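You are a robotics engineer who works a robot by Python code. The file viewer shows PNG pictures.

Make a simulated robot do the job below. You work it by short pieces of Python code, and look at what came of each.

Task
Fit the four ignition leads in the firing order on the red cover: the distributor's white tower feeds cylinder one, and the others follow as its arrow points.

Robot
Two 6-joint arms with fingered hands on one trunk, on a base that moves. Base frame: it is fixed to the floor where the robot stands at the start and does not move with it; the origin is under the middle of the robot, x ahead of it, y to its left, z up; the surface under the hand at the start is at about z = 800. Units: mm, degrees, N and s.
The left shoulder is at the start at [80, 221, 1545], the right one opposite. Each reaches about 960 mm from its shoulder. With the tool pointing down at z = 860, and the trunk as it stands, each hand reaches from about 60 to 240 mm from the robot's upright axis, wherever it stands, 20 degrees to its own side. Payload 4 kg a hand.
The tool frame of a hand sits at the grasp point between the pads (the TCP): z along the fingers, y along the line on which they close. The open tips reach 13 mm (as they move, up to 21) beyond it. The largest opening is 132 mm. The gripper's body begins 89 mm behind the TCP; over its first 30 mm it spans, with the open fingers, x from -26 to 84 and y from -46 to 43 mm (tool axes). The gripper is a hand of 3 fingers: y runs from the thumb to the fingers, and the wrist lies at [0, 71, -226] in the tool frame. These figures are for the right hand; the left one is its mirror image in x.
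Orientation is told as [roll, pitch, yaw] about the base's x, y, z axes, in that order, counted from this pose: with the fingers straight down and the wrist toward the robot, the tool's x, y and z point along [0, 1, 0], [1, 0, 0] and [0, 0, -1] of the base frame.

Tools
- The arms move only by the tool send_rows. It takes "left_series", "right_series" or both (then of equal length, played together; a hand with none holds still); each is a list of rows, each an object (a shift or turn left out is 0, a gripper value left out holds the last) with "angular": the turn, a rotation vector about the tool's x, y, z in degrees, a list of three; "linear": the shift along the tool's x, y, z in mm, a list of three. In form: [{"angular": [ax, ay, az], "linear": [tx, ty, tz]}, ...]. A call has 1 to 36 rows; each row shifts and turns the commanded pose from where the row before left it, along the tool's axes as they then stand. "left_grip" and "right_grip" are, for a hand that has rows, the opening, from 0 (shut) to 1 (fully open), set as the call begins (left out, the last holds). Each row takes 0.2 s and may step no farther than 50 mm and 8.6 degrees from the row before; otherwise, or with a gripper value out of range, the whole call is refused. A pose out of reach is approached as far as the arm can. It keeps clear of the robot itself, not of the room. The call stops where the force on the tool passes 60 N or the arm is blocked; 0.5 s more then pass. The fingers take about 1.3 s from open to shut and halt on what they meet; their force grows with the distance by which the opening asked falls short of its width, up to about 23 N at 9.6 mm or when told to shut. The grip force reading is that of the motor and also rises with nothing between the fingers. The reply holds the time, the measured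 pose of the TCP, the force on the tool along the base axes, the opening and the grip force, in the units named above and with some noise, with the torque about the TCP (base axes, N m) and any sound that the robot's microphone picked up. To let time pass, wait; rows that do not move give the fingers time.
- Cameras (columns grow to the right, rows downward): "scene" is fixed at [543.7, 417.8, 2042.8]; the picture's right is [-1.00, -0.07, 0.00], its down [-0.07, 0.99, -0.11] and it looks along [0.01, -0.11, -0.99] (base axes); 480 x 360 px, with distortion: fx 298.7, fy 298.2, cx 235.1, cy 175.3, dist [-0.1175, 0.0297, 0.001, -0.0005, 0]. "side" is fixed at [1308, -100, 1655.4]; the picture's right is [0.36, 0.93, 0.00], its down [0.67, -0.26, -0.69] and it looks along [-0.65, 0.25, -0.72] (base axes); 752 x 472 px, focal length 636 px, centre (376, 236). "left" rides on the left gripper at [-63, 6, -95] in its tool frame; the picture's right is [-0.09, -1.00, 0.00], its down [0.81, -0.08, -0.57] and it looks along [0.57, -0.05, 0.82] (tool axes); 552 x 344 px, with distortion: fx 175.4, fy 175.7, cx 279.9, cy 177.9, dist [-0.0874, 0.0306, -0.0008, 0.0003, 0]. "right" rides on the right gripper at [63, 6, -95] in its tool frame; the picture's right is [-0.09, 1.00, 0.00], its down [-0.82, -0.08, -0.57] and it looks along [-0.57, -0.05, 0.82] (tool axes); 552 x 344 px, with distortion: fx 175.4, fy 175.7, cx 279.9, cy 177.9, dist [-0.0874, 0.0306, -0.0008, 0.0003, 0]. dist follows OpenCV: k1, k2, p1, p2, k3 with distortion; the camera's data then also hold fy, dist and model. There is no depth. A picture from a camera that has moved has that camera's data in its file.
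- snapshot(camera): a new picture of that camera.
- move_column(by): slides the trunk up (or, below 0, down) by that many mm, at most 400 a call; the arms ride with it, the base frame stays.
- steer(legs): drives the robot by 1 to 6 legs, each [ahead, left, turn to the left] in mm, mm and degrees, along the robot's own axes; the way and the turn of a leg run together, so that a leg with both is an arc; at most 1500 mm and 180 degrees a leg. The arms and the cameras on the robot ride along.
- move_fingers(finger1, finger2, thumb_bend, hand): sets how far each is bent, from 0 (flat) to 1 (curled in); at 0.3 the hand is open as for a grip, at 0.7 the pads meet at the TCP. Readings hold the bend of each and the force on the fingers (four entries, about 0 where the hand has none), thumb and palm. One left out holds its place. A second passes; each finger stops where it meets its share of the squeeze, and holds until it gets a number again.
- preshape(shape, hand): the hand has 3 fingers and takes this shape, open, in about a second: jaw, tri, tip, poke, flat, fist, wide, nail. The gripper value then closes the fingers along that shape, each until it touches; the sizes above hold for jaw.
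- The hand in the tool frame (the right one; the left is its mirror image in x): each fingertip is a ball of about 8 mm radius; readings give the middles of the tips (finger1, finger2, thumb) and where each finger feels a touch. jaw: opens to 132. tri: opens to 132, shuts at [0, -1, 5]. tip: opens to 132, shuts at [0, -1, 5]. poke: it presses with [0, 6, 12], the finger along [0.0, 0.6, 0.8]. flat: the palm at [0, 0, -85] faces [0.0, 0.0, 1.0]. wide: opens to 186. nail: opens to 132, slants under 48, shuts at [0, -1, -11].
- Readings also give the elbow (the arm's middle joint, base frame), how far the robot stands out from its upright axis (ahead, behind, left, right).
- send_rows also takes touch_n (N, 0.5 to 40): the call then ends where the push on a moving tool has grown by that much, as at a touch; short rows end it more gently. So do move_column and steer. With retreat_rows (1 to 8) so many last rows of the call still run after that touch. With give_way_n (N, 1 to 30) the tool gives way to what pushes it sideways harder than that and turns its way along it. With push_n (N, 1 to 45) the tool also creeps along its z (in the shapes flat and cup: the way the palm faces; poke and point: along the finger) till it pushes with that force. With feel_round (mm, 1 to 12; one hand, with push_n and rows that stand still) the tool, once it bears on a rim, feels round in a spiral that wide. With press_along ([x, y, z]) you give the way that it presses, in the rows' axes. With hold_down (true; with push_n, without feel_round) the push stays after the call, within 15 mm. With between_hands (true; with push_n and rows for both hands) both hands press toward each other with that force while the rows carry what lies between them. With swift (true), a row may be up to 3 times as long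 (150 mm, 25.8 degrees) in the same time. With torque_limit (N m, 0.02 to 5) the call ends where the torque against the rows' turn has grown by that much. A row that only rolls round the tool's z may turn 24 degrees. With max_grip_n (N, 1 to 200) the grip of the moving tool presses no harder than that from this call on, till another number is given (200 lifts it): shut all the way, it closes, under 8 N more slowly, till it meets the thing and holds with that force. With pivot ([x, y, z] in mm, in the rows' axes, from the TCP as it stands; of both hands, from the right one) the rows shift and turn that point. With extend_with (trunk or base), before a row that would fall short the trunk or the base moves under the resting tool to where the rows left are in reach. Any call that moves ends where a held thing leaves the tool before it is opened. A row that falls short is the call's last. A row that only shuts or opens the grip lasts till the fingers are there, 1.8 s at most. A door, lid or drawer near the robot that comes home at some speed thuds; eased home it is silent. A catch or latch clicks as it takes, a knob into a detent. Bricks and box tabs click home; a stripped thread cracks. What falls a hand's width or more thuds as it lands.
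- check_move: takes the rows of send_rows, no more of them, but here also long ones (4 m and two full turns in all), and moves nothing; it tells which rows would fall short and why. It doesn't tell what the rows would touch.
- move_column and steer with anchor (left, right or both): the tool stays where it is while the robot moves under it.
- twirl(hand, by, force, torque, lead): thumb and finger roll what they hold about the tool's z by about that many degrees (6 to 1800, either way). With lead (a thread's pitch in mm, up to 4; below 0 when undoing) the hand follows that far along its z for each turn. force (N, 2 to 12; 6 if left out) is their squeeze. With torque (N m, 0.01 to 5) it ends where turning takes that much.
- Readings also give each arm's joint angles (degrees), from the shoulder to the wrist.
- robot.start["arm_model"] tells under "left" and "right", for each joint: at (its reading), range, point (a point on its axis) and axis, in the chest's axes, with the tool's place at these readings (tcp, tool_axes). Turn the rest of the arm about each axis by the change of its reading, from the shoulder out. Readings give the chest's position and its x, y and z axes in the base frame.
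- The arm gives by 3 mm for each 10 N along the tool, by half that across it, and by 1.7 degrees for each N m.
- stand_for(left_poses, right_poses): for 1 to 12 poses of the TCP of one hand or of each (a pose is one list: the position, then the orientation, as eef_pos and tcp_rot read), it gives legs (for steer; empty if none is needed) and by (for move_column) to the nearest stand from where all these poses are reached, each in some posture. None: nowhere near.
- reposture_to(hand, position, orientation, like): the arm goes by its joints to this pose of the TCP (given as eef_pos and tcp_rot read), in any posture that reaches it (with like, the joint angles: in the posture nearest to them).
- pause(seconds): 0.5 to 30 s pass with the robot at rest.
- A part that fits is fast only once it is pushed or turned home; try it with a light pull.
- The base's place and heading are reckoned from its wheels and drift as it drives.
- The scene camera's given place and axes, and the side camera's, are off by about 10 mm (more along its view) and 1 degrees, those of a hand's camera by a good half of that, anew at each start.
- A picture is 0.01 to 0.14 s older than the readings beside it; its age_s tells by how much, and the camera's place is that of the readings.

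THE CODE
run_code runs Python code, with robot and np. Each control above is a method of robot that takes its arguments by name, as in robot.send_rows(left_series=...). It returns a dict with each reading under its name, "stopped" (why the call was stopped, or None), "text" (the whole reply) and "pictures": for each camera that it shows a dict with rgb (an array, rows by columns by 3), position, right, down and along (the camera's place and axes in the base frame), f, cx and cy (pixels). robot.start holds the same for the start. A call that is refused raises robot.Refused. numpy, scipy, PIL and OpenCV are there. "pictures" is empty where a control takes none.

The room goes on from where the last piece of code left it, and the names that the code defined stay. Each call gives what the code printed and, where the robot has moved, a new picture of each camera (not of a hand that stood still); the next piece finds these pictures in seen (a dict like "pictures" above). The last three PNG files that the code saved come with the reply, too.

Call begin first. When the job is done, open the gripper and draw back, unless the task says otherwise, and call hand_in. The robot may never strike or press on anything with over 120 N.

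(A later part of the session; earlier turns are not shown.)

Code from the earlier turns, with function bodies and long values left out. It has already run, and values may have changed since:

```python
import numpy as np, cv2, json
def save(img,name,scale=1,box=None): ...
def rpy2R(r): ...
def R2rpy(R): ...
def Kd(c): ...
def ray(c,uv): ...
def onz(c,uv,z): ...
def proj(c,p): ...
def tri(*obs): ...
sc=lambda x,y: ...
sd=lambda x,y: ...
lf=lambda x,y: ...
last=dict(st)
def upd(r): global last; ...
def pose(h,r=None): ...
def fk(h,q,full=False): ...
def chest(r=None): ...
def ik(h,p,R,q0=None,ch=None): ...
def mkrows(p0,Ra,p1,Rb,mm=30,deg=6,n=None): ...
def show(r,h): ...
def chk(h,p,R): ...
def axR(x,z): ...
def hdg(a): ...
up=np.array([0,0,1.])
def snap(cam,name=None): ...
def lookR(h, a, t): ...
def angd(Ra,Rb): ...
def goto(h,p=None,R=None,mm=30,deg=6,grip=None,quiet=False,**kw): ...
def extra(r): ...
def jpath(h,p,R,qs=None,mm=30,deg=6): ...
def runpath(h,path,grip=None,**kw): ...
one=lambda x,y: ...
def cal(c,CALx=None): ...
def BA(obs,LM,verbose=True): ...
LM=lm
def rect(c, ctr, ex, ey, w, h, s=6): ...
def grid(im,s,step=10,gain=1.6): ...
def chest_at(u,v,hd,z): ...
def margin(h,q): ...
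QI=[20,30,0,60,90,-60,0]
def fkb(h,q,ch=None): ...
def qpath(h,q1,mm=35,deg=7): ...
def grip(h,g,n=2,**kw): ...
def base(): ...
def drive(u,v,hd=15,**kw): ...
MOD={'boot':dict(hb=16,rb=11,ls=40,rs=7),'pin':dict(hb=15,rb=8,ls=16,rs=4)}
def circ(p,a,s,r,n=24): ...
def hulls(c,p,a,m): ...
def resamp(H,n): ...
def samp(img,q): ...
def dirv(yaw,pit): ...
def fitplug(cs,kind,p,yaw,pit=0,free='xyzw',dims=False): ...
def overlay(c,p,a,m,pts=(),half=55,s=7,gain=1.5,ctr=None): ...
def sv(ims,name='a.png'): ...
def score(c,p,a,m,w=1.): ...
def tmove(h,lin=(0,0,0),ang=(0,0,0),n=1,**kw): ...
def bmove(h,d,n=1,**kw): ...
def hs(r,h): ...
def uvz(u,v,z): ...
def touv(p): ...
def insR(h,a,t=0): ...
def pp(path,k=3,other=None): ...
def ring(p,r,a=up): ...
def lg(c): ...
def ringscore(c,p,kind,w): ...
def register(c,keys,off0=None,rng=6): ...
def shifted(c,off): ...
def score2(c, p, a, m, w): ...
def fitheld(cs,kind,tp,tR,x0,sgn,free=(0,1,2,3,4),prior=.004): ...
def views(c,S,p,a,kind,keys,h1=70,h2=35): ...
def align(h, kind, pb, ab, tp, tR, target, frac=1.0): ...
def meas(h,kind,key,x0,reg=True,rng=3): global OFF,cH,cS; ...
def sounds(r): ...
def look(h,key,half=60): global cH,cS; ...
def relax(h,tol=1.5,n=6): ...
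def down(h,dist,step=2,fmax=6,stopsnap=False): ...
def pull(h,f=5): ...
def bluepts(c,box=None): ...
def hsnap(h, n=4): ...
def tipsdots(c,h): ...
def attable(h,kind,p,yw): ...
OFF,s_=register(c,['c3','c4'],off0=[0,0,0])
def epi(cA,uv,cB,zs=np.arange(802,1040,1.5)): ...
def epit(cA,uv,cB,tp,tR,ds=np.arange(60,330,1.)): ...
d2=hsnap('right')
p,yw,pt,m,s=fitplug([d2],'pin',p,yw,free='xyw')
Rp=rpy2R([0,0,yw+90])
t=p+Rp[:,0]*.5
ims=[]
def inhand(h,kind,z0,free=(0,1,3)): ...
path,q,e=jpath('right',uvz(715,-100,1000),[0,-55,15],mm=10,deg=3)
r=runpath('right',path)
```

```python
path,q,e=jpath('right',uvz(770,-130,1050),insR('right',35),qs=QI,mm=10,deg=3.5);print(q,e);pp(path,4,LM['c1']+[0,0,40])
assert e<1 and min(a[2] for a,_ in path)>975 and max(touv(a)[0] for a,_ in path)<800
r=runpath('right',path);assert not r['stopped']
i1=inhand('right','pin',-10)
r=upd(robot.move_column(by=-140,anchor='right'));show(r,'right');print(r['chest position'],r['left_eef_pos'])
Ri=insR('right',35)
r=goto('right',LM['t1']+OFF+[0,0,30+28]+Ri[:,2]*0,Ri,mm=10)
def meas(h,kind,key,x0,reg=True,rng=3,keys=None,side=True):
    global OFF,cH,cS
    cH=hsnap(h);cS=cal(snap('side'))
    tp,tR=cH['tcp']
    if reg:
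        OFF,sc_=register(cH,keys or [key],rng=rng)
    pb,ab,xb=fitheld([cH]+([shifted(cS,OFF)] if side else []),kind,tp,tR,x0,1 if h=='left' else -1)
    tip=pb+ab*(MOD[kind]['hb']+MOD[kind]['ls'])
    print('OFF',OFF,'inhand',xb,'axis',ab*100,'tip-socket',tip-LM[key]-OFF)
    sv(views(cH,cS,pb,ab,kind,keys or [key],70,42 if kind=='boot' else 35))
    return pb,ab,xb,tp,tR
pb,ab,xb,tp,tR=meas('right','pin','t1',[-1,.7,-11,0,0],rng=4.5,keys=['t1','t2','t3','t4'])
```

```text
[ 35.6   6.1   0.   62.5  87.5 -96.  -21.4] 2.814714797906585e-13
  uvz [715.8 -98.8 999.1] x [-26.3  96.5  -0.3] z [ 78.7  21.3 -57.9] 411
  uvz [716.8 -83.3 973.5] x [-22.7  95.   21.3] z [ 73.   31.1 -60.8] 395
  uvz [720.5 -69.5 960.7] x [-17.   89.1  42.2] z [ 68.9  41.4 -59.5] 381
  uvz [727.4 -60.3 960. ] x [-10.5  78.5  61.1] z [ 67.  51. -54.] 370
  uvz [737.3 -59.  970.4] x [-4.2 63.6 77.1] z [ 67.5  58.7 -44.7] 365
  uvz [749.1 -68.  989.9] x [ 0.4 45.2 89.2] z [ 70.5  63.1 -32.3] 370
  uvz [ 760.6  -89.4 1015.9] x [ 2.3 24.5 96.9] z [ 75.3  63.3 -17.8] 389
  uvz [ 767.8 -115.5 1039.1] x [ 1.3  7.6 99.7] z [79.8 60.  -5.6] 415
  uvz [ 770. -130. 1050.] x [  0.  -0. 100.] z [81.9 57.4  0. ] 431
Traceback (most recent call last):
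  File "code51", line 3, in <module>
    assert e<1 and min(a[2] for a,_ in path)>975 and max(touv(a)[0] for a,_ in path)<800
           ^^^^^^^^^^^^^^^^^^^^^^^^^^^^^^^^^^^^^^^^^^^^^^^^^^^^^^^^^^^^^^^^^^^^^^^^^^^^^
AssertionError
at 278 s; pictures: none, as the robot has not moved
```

```python
r=goto('right',uvz(715,-105,1045),[0,-60,15],mm=10)
path,q,e=jpath('right',uvz(770,-130,1070),insR('right',35),qs=QI,mm=10,deg=3.5);print(q,e);pp(path,4,LM['c1']+[0,0,40])
assert e<1 and min(a[2] for a,_ in path)>980 and max(touv(a)[0] for a,_ in path)<800
r=runpath('right',path);assert not r['stopped']
i1=inhand('right','pin',-10)
r=upd(robot.move_column(by=-140,anchor='right'));show(r,'right');print(r['chest position'],r['left_eef_pos'])
Ri=insR('right',35)
r=goto('right',LM['t1']+OFF+[0,0,30+28],Ri,mm=10)
def meas(h,kind,key,x0,reg=True,rng=3,keys=None,side=True):
    global OFF,cH,cS
    cH=hsnap(h);cS=cal(snap('side'))
    tp,tR=cH['tcp']
    if reg:
        OFF,sc_=register(cH,keys or [key],rng=rng)
    pb,ab,xb=fitheld([cH]+([shifted(cS,OFF)] if side else []),kind,tp,tR,x0,1 if h=='left' else -1)
    tip=pb+ab*(MOD[kind]['hb']+MOD[kind]['ls'])
    print('OFF',OFF,'inhand',xb,'axis',ab*100,'tip-socket',tip-LM[key]-OFF)
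    sv(views(cH,cS,pb,ab,kind,keys or [key],70,42 if kind=='boot' else 35))
    return pb,ab,xb,tp,tR
pb,ab,xb,tp,tR=meas('right','pin','t1',[-1,.7,-11,0,0],rng=4.5,keys=['t1','t2','t3','t4'])
```

```text
right pos [ 717.5   82.3 1044. ] rot [  0.4 -60.4  14.5] F [ 0.  -0.4 -0.2] w 13.1 ff 12.2 q [ 11.6 -15.6   0.  113.7   4.6 -78.1 -12.5] stop None
[ 35.6   4.5   0.   68.2  87.9 -96.1 -17.4] 2.7380015328036636e-13
  uvz [ 714.4 -106.2 1044. ] x [-25.6  96.7   0.3] z [ 84.   22.4 -49.4] 423
  uvz [ 718.6  -91.7 1016. ] x [-22.8  94.9  21.8] z [ 79.1  31.1 -52.7] 405
  uvz [ 724.1  -78.7 1000. ] x [-18.   88.7  42.6] z [ 75.1  40.3 -52.2] 389
  uvz [731.6 -70.  995.6] x [-12.1  78.1  61.3] z [ 72.8  49.  -48. ] 378
  uvz [ 741.   -68.2 1001.9] x [-6.2 63.3 77.2] z [ 72.4  56.1 -40.2] 374
  uvz [ 751.5  -75.7 1017.3] x [-1.5 45.1 89.2] z [ 73.9  60.6 -29.4] 379
  uvz [ 761.7  -94.2 1039.5] x [ 1.  24.6 96.9] z [ 77.1  61.5 -16.4] 397
  uvz [ 768.9 -122.1 1064. ] x [ 0.5  4.6 99.9] z [81.  58.6 -3.1] 426
  uvz [ 770. -130. 1070.] x [  0.   0. 100.] z [81.9 57.4  0. ] 434
right pos [ 777.9   73.4 1070.1] rot [ 89.9   0.1 -55.2] F [ 0.3  0.  -0.1] w 13.1 ff 11.4 q [ 36.2   3.6   0.   69.7  87.9 -96.6 -16.9] stop None
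inhand [ -0.9   0.9 -10.    0.2   0. ] w 13.1 [5.1, 4.7, 0.0, 0.0, 9.8, 0.0] [[12.1, 13.3, -10.9], [-11.4, 13.7, -11.5], [0.0, -15.2, -12.8]] [[12.3, 7.7, -12.3], [-12.1, 8.0, -11.0], [-0.6, -8.3, -11.7]]
right pos [ 776.9   74.5 1070.8] rot [ 89.9   0.1 -55.2] F [ 1.  -0.3  0.5] w 13.2 ff 12.2 q [ 36.2  -0.7   0.   98.3  90.8 -96.8   7.7] stop None
[151.8, 223.1, 1439.8] [580.1, 596.7, 1058.1]
right pos [886.6  62.2 999.1] rot [ 90.    0.1 -55.2] F [-0.4  0.2 -0.5] w 13.2 ff 11.5 q [ 32.5  18.1   0.   62.2  89.4 -93.2  -9.8] stop None
OFF [ 0.2 -4.3  0. ] inhand [  1.1   0.7 -12.1   0.5   1.9] axis [  3.1   1.1 -99.9] tip-socket [-12.1  -9.4  29.2]
at 292 s; pictures: scene, right, left, side, a.png
```

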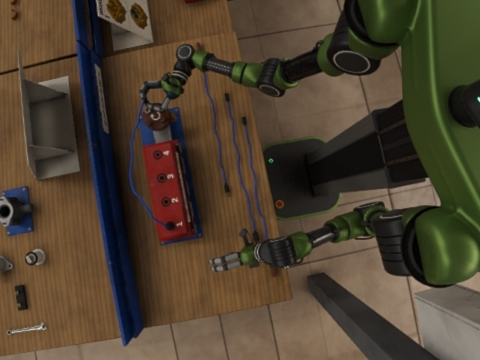

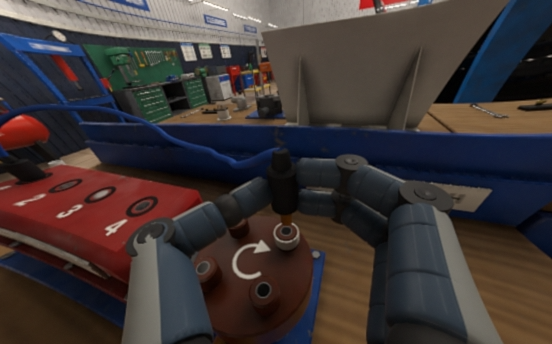

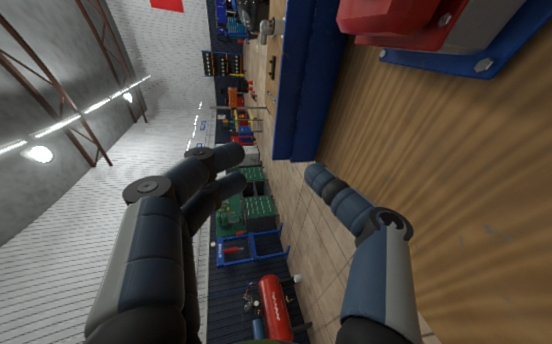

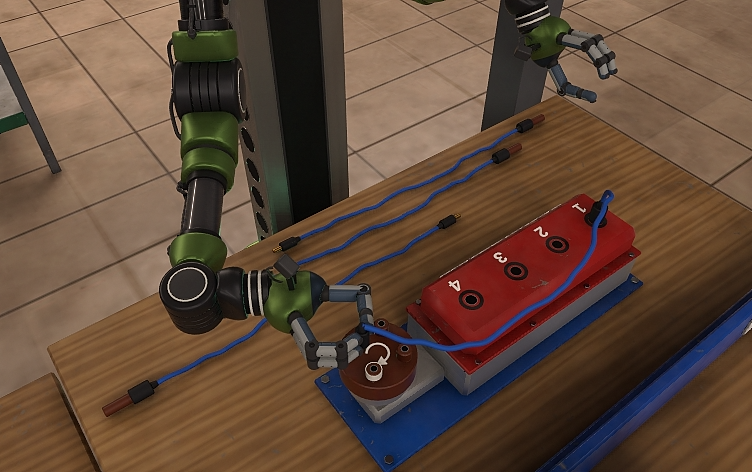

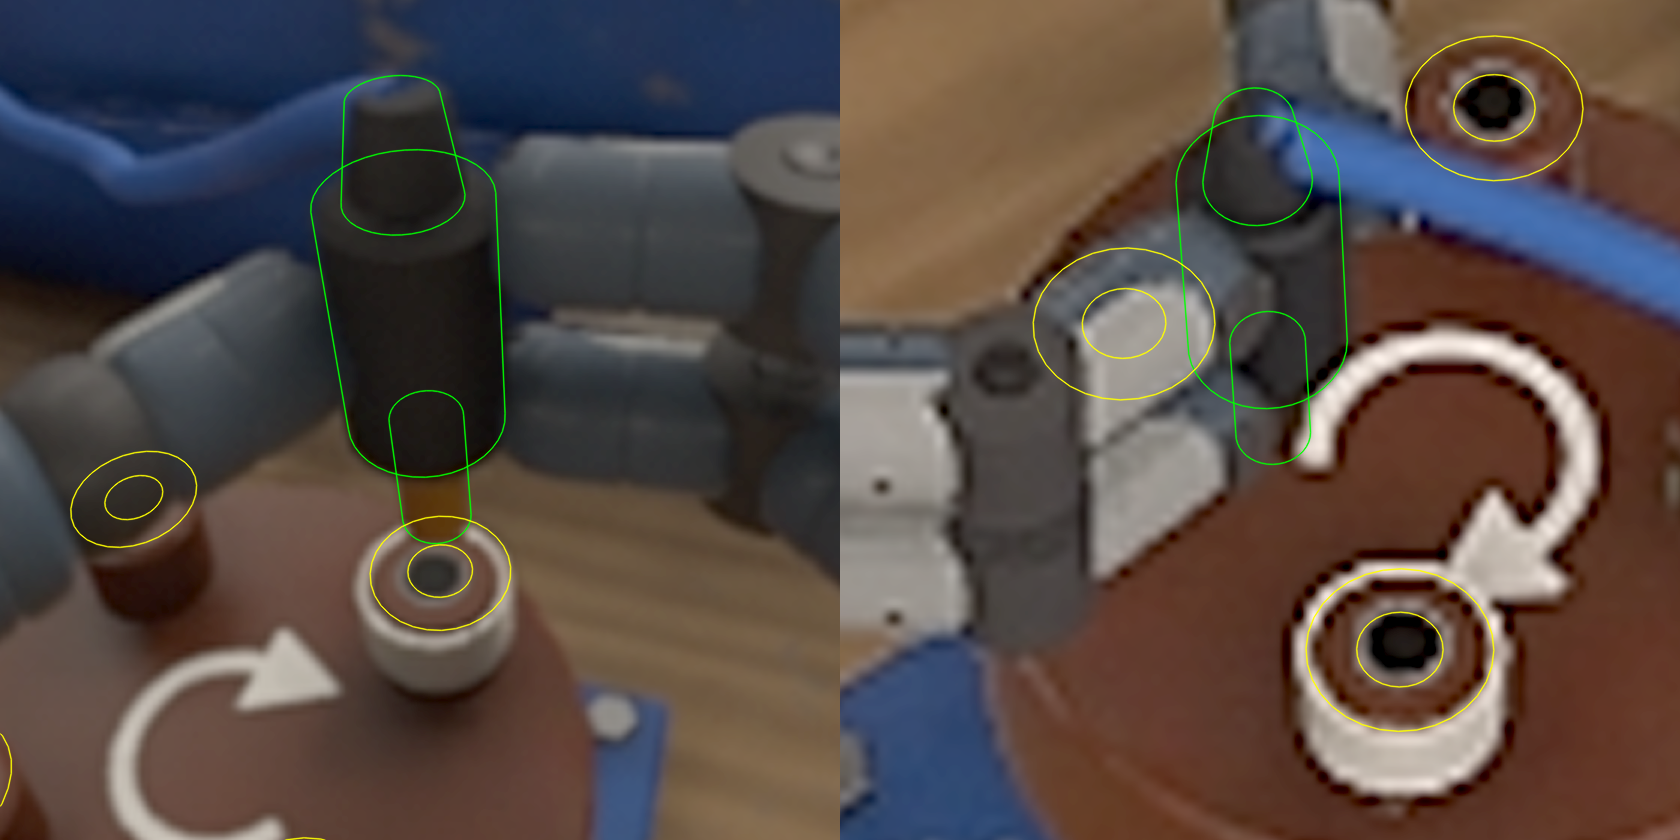

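```python
def ringscore(c,p,kind,w):
    s=0
    if kind=='c':
        for r,sg in[(17,1),(12.3,-1)]:
            g=samp(lg(c),proj(c,circ(p,up,0,r+w,48)))-samp(lg(c),proj(c,circ(p,up,0,r-w,48)))
            s+=np.clip(sg*(g[:,0]-.5*g[:,2]),-.1,.5).mean()
        return s
    A=np.array([samp(lg(c),proj(c,circ(p,up,0,r,32))) for r in np.arange(1.5,9.1,.75)])
    med=np.median(A,1,keepdims=True)
    return np.abs(np.diff(med[:,0],axis=0)).mean()*3-np.clip(np.abs(A-med),0,.3).mean()*4
for k in['t1','t3','t4']:print(k,register(cH,[k],rng=3),register(cS,[k],off0=[0,0,0],rng=3))
OFF,_=register(cH,['t1'],rng=3)
def heldpose(h,xb):
    tp,tR=cH['tcp'];a=np.array([1 if h=='left' else -1,np.tan(np.radians(xb[3])),np.tan(np.radians(xb[4]))]);a/=np.linalg.norm(a)
    return tp+tR@xb[:3],tR@a,tp,tR
pb,ab,tp,tR=heldpose('right',np.array([0,.8,-11.3,.3,0]))
pt_,Rt=align('right','pin',pb,ab,tp,tR,LM['t1']+OFF+[0,0,6])
r=goto('right',pt_,Rt,mm=5,deg=2)
pb,ab,xb,tp,tR=meas('right','pin','t1',[0,.8,-11.3,.3,0],rng=1.5,keys=['t1'])
```

```text
t1 (array([-1.1, -4. ,  0. ]), np.float64(0.08964794874191284)) (array([-0.6,  0.6,  0. ]), np.float64(0.3104601800441742))
t3 (array([ 0.2, -4.4,  0. ]), np.float64(0.21807904541492462)) (array([2.3, 1.7, 0. ]), np.float64(-0.058203041553497314))
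t4 (array([-0.6, -5.2,  0. ]), np.float64(-0.11219429969787598)) (array([-0.8,  0.1,  0. ]), np.float64(0.20054686069488525))
right pos [896.6  70.7 977.4] rot [ 89.9   0.1 -55.2] F [0.2 0.  0.4] w 13.2 ff 12.0 q [ 31.1  20.9   0.   54.3  89.5 -91.7 -14.9] stop None
OFF [-0.2 -3.9  0. ] inhand [-2.3  0.8 -9.8  0.2  2.4] axis [  3.4   2.2 -99.9] tip-socket [0.7 0.9 4.3]
at 294 s; pictures: scene, right, side, a.png
```

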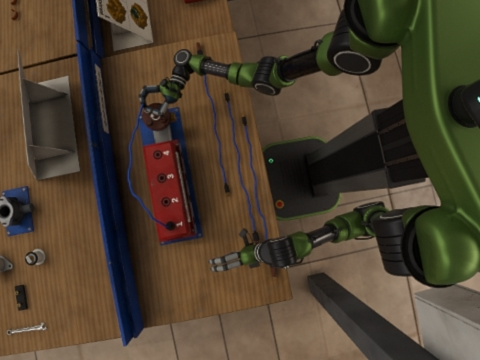

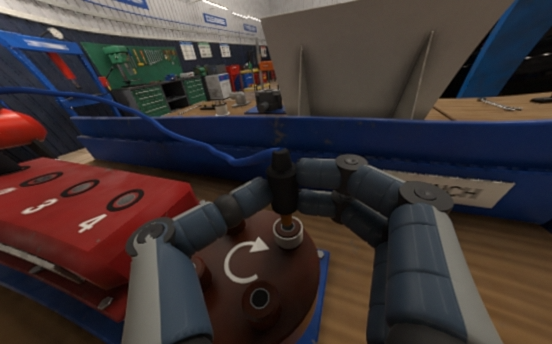

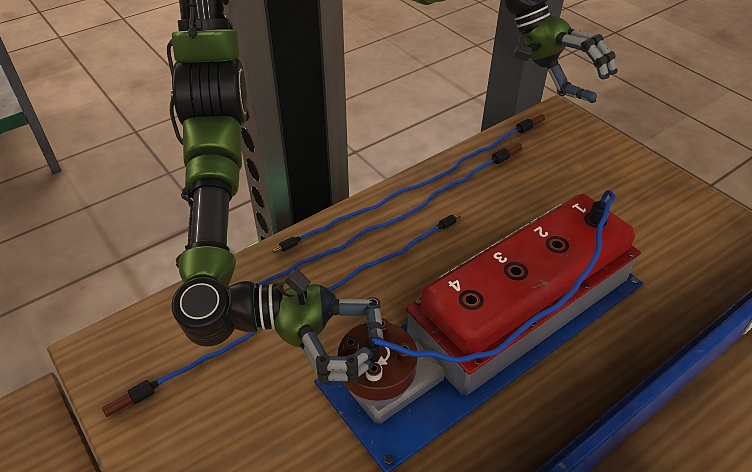

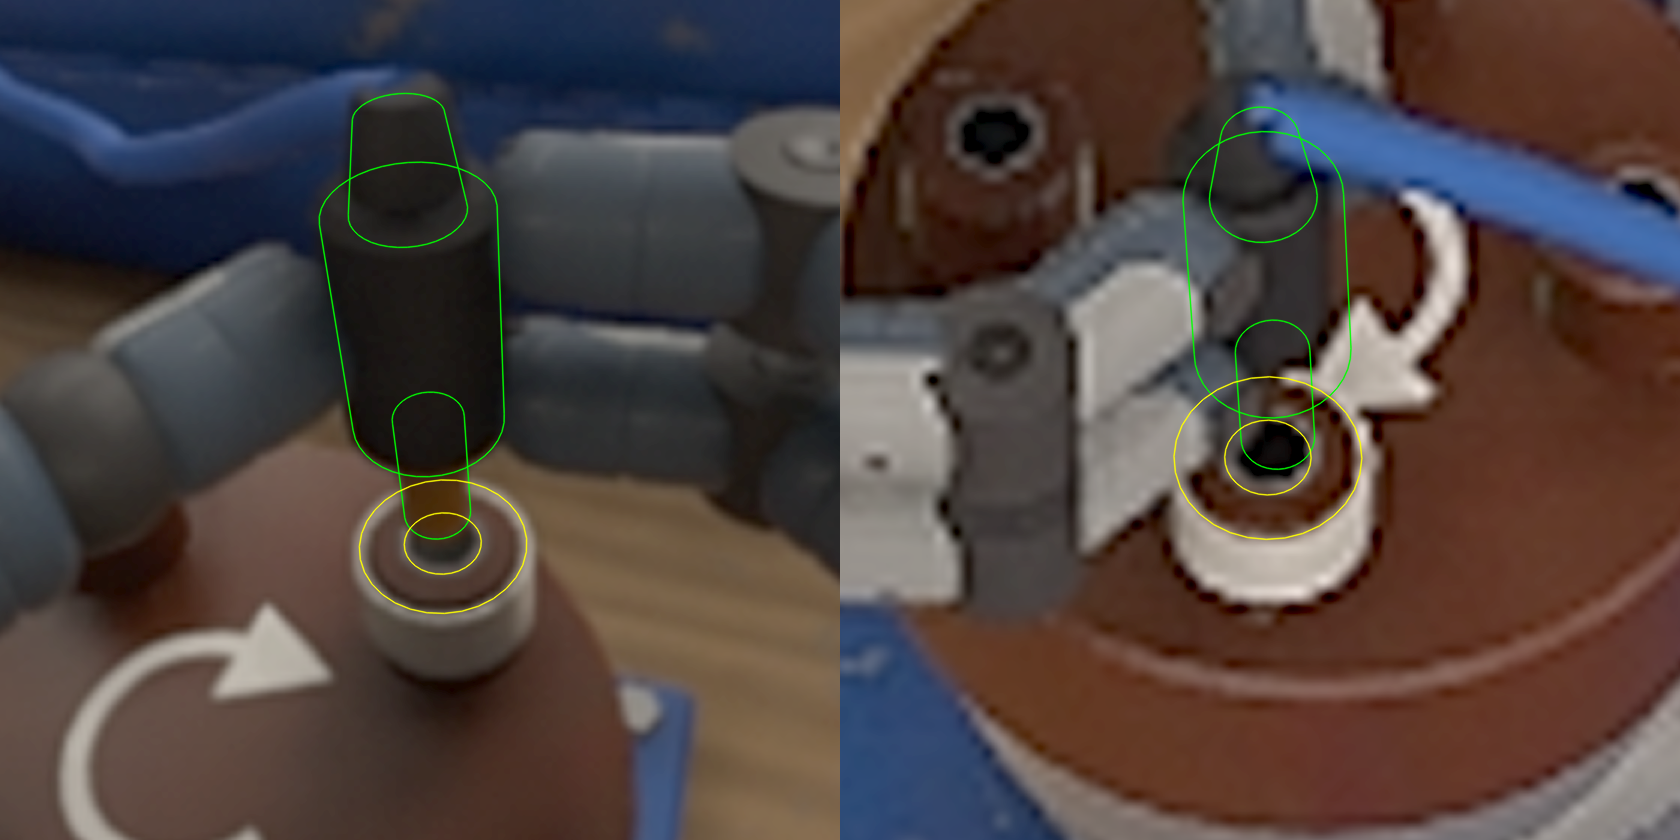

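```python
r=tmove('right',(0,.3,1.2))
r=bmove('right',[0,0,-12],n=10,touch_n=2.5);show(r,'right');print(sounds(r));hs(r,'right')
def look(h,key,hh=45,hs_=30):
    global cH,cS
    cH=hsnap(h,2);cS=cal(snap('side'));p=LM[key]+[0,0,10]
    sv([overlay(cH,p,up,None,half=hh,s=840//(2*hh),ctr=proj(cH,p+OFF),gain=1.9),overlay(cS,p,up,None,half=hs_,s=840//(2*hs_),ctr=proj(cS,p),gain=1.9)])
    print('tcp',cH['tcp'][0],'above',cH['tcp'][0][2]-LM[key][2])
look('right','t1',42)
```

```text
right pos [899.2  72.3 968.3] rot [ 89.9   0.1 -55.2] F [-0.2  0.   0. ] w 13.2 ff 11.5 q [ 31.   21.9   0.   51.4  89.4 -91.6 -16.8] stop stopped in row 10 (right hand): the force on the tool changed by as much as was asked; the commanded pose now lies on the row's line, as far along as the tool got
["stopped in row 10 (right hand): the force on the tool changed by as much as was asked; the commanded pose now lies on the row's line, as far along as the tool got"]
 w 13.2 ff [5.4, 4.9, 0.0, 0.0, 10.3, 0.1] tips [[11.7, 14.4, -12.2], [-11.4, 13.7, -11.5], [0.0, -15.2, -12.8]] [[11.4, 8.4, -12.0], [-11.7, 7.8, -11.4], [0.8, -8.4, -11.1]]
tcp [898.8  70.9 967.5] above 26.56881891375383
at 297 s; pictures: scene, right, side, a.png
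```

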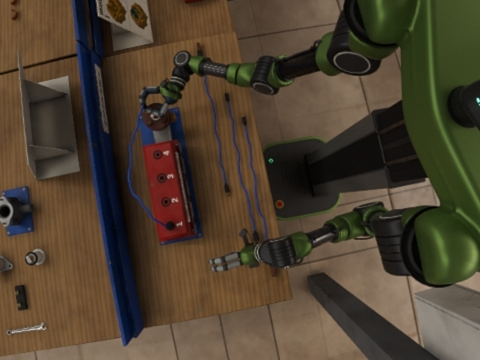

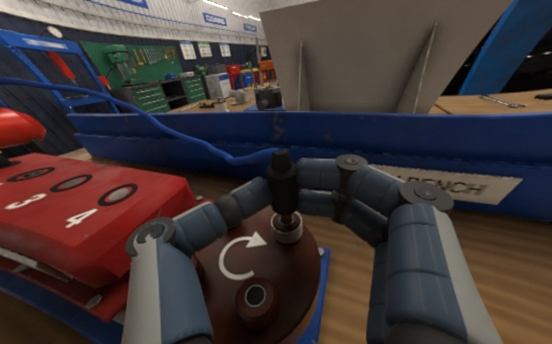

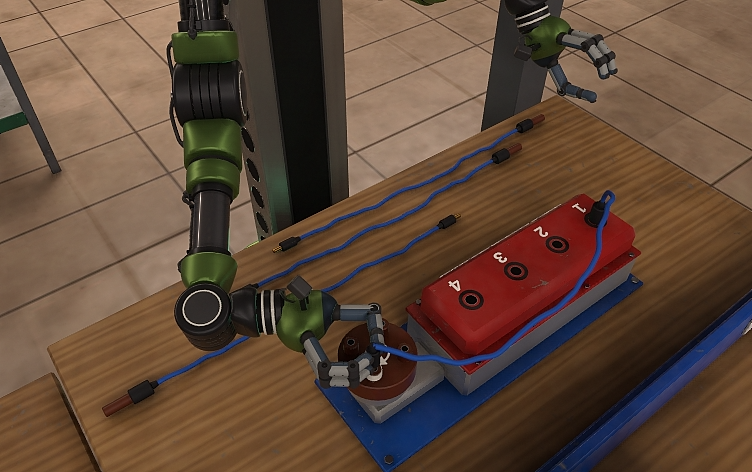

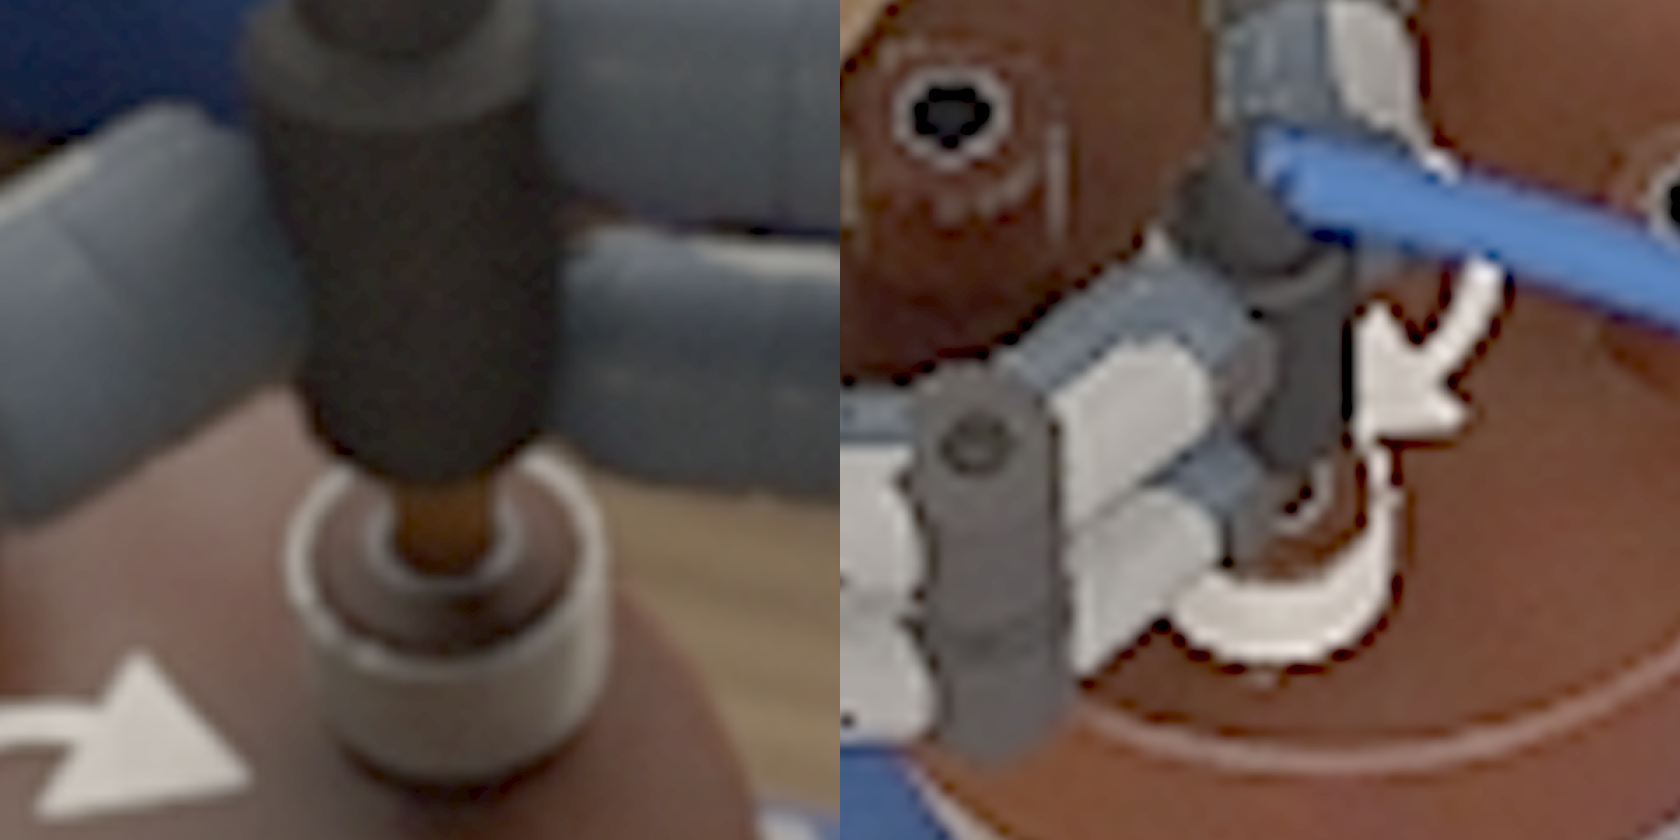

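```python
r=grip('right',0,2,max_grip_n=18);hs(r,'right')
r=down('right',20,2,15,stopsnap=True);hs(r,'right')
look('right','t1',42)
```

```text
w 13.2 ff [7.5, 7.9, 0.1, 0.0, 14.5, 0.0] tips [[11.7, 14.4, -12.2], [-11.4, 13.7, -11.5], [0.2, -14.2, -13.3]] [[11.3, 8.5, -12.1], [-11.8, 9.2, -11.5], [0.5, -8.1, -13.1]]
[897.5  71.9 965.4] [ 1.4 -0.2  2. ] [0.02, -0.01, -0.03] 13.1 [7.7, 7.9, 0.0, 0.0, 15.0, 0.0] []
[898.4  72.4 964.5] [ 1.3 -0.6  4.4] [-0.01, 0.0, 0.02] 13.0 [7.8, 8.1, 0.0, 0.0, 14.9, 0.0] []
[898.4  72.1 964.8] [0.2 0.3 5.4] [-0.02, 0.01, 0.01] 13.0 [7.9, 7.8, 0.0, 0.0, 15.6, 0.0] []
[899.3  72.8 960.4] [ 0.6 -0.5  3.3] [0.0, 0.03, 0.0] 13.0 [7.8, 8.0, 0.0, 0.0, 15.4, 0.0] []
[899.2  72.7 959.9] [-0.2 -0.1  5.5] [-0.01, 0.08, 0.0] 13.0 [7.9, 7.8, 0.1, 0.0, 15.7, 0.0] []
[898.   71.9 959.1] [ 1.  -0.2  8.1] [-0.04, 0.04, 0.01] 12.8 [7.8, 8.0, 0.0, 0.0, 15.6, 0.0] []
[899.6  72.4 958.8] [ 0.2  0.4 10.6] [-0.08, 0.09, -0.01] 12.8 [7.9, 8.3, 0.0, 0.0, 15.3, 0.0] []
[898.3  72.8 958.8] [-0.3  0.  14.2] [-0.06, 0.14, 0.01] 12.8 [7.9, 7.8, 0.0, 0.1, 15.9, 0.0] []
[897.7  72.  956.3] [-0.3 -0.6 15.4] [-0.08, 0.12, 0.02] 12.8 [8.0, 8.2, 0.1, 0.0, 15.8, 0.0] []
 w 12.8 ff [8.0, 8.2, 0.1, 0.0, 15.8, 0.0] tips [[11.7, 14.4, -12.2], [-11.4, 13.7, -11.5], [0.2, -14.2, -13.3]] [[12.8, 8.3, -12.1], [-12.3, 8.1, -11.5], [-0.5, -8.1, -13.3]]
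tcp [897.8  71.3 955.8] above 14.845588280338234
at 303 s; pictures: scene, right, side, a.png
```

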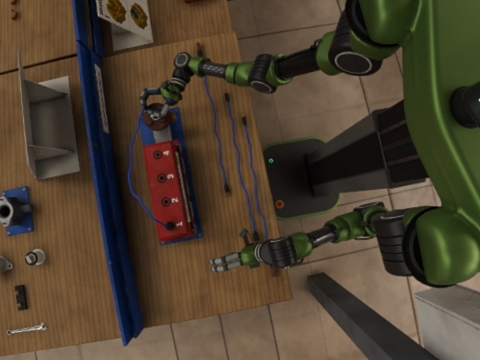

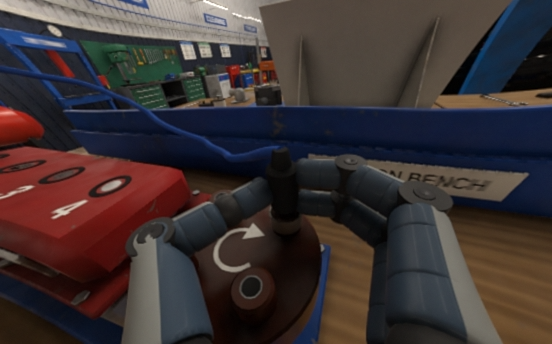

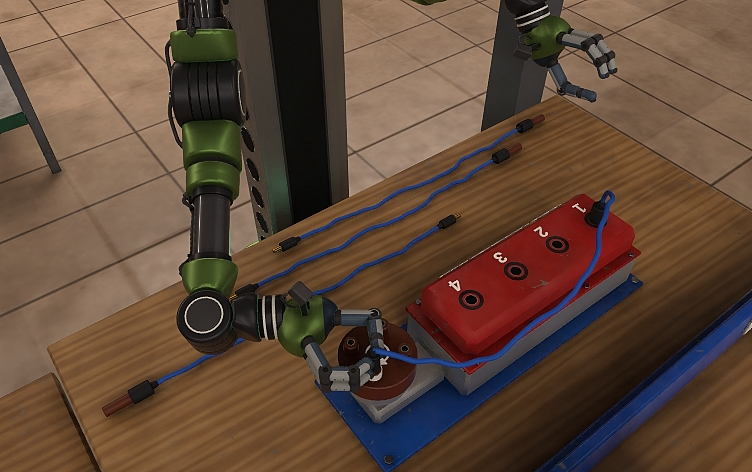

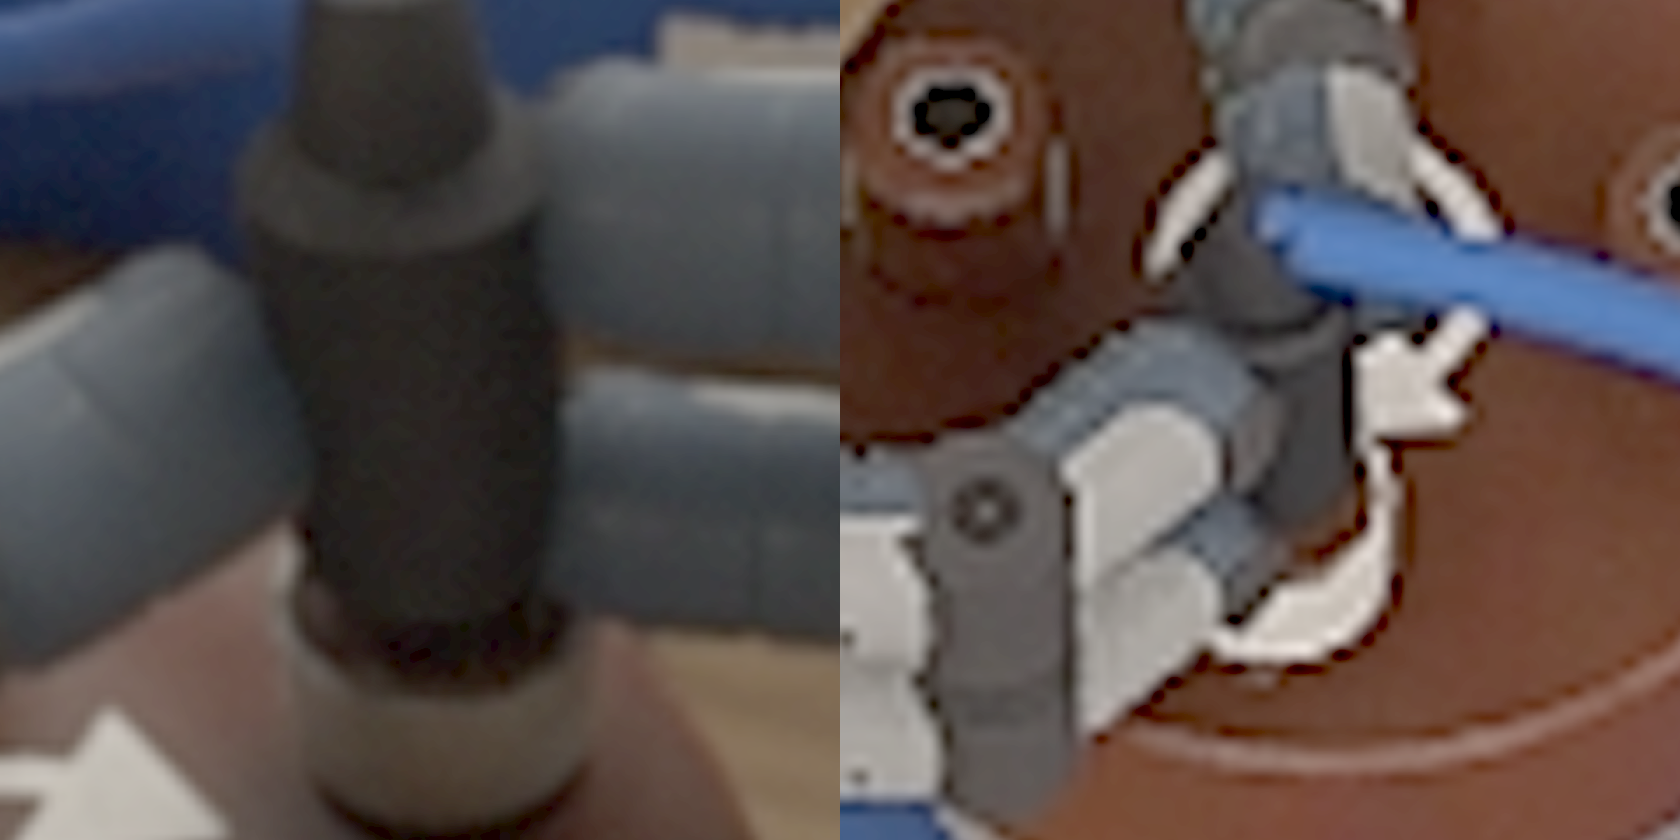

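```python
def regrip(h,ztcp,g=.2):
    r=relax(h);r=grip(h,g,4,max_grip_n=200)
    p0=hsnap(h,2)['tcp'][0];r=bmove(h,[0,0,ztcp-p0[2]],n=2)
    r=grip(h,0,5,max_grip_n=8);r=grip(h,0,3,max_grip_n=200);show(r,h);hs(r,h)
    return r
regrip('right',LM['t1'][2]+23)
r=down('right',22,2,24,stopsnap=True);hs(r,'right')
look('right','t1',42)
```

```text
right pos [898.3  72.8 965. ] rot [ 90.2   0.2 -54.7] F [1.  0.4 0.8] w 12.9 ff 18.6 q [ 31.   22.8   0.   49.1  89.6 -92.1 -18.1] stop None
 w 12.9 ff [7.3, 8.5, 0.1, 0.0, 15.5, 0.0] tips [[11.4, 14.4, -12.4], [-12.8, 14.6, -11.3], [-0.1, -14.1, -13.0]] [[9.2, 8.3, -11.8], [-11.4, 9.0, -11.4], [0.4, -8.7, -13.0]]
[898.1  72.6 964.7] [1.7 0.4 4.5] [-0.08, 0.02, -0.02] 12.4 [8.7, 9.7, 0.0, 0.1, 17.5, 0.0] []
[898.1  72.5 964.6] [ 1.5 -0.2  8.4] [-0.05, 0.04, -0.01] 12.2 [10.5, 10.1, 0.0, 0.0, 18.6, 0.0] []
[899.4  72.6 964.2] [ 0.4 -0.7 11.9] [-0.11, 0.08, 0.04] 12.2 [11.0, 9.9, 0.0, 0.1, 18.9, 0.0] []
[897.6  72.6 961. ] [ 0.5 -0.9 11.6] [-0.13, 0.14, 0.02] 12.1 [10.8, 10.1, 0.1, 0.0, 19.6, 0.1] ['heard: snap']
 w 12.1 ff [10.8, 10.1, 0.1, 0.0, 19.6, 0.1] tips [[11.7, 14.2, -11.1], [-12.8, 14.6, -11.3], [-0.1, -14.1, -13.0]] [[9.9, 9.2, -12.5], [-10.4, 8.2, -10.4], [0.7, -8.0, -12.9]]
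tcp [898.3  71.9 960.3] above 19.335666778117115
at 318 s; pictures: scene, right, side, a.png
```

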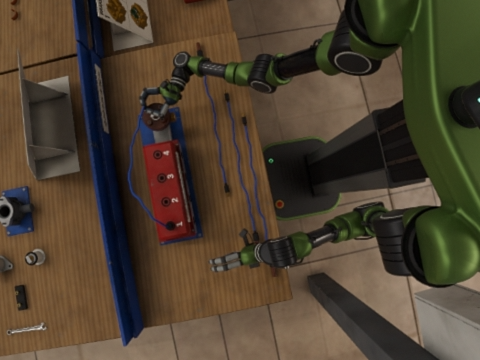

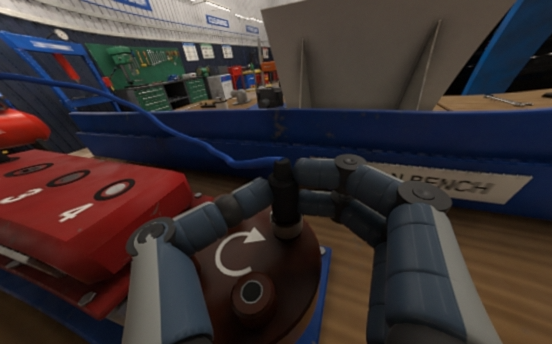

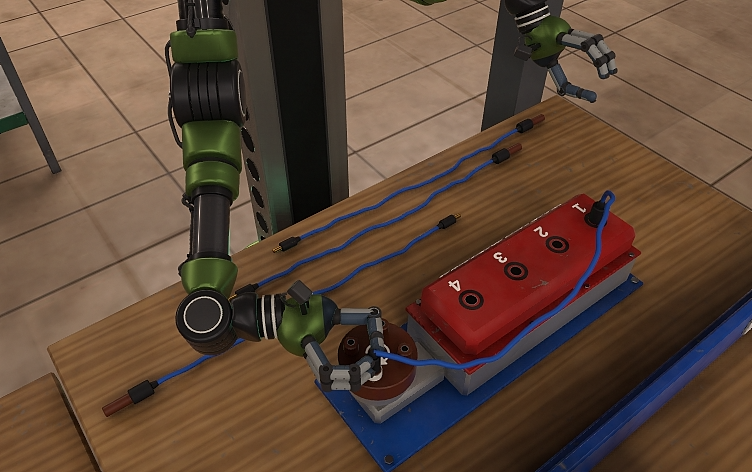

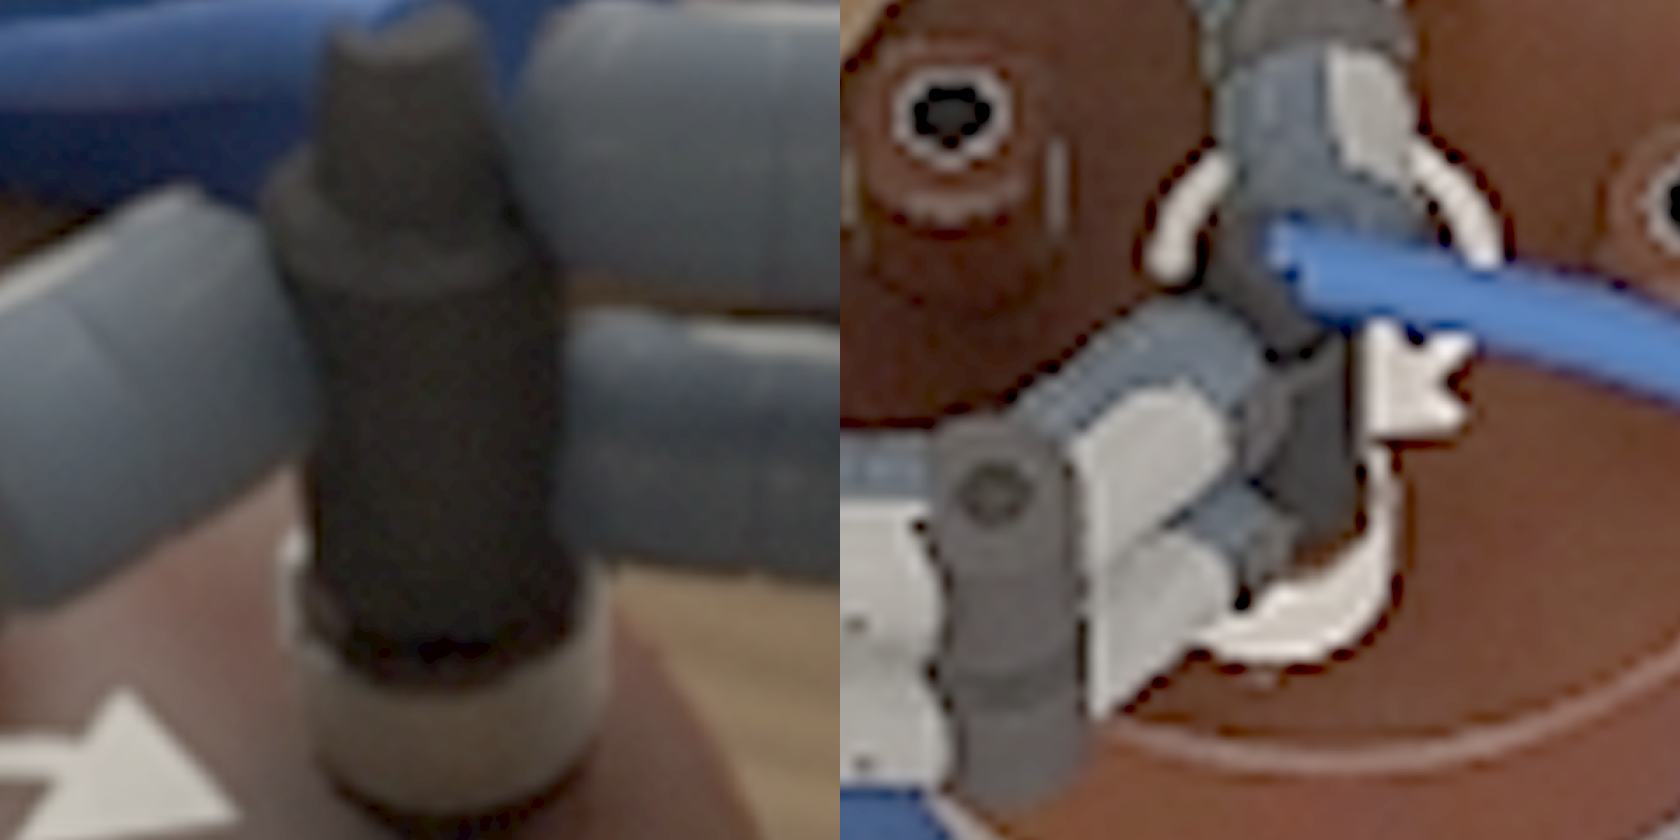

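```python
r=down('right',10,2,19)
r=relax('right');pull('right',4);r=relax('right');show(r,'right')
r=grip('right',.25,4)
r=tmove('right',(3,0,-25),n=4);show(r,'right')
look('right','t1',42)
r=tmove('right',(25,0,-70),n=5);show(r,'right')
```

```text
[899.1  72.9 960.4] [ 0.4 -0.1 13.5] [-0.1, 0.12, 0.03] 12.2 [10.8, 10.2, 0.0, 0.0, 19.4, 0.0] []
[899.2  72.8 960.3] [ 0.5  0.6 15.4] [-0.13, 0.11, -0.05] 12.2 [10.9, 9.9, 0.0, 0.1, 20.2, 0.0] []
[899.2  72.8 960. ] [ 0.7  1.1 18.9] [-0.15, 0.17, 0.0] 12.2 [11.0, 9.8, 0.1, 0.1, 20.7, 0.0] []
[899.7  72.7 960.1] [-0.7  0.8 22.8] [-0.18, 0.25, -0.01] 12.2 [11.2, 10.0, 0.0, 0.0, 20.8, 0.0] []
pull [899.2  72.3 961.3] [-0.7  1.2 -5.2] ['left_mean force: [-0.15, 0.11, 0.3]', 'right_mean force: [-0.62, 0.63, -4.2]']
right pos [899.3  72.5 961.1] rot [ 90.2   0.2 -54.8] F [-0.6 -0.5  0. ] w 12.9 ff 16.0 q [ 31.   23.4   0.   47.7  89.6 -92.2 -19.1] stop None
right pos [879.9  57.7 965.3] rot [ 90.2   0.2 -54.8] F [-0.3  0.2 -0.3] w 33.9 ff 0.1 q [ 33.3  20.1   0.   53.3  89.  -94.4 -16.7] stop None
tcp [880.2  57.1 964.2] above 23.26412872777462
right pos [823.3  17.7 989. ] rot [ 90.1   0.2 -54.7] F [-0.4 -0.2 -0.1] w 33.9 ff 0.0 q [  40.7   11.4    0.    69.8   88.4 -101.7   -8.9] stop None
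at 338 s; pictures: scene, right, side, a.png
```

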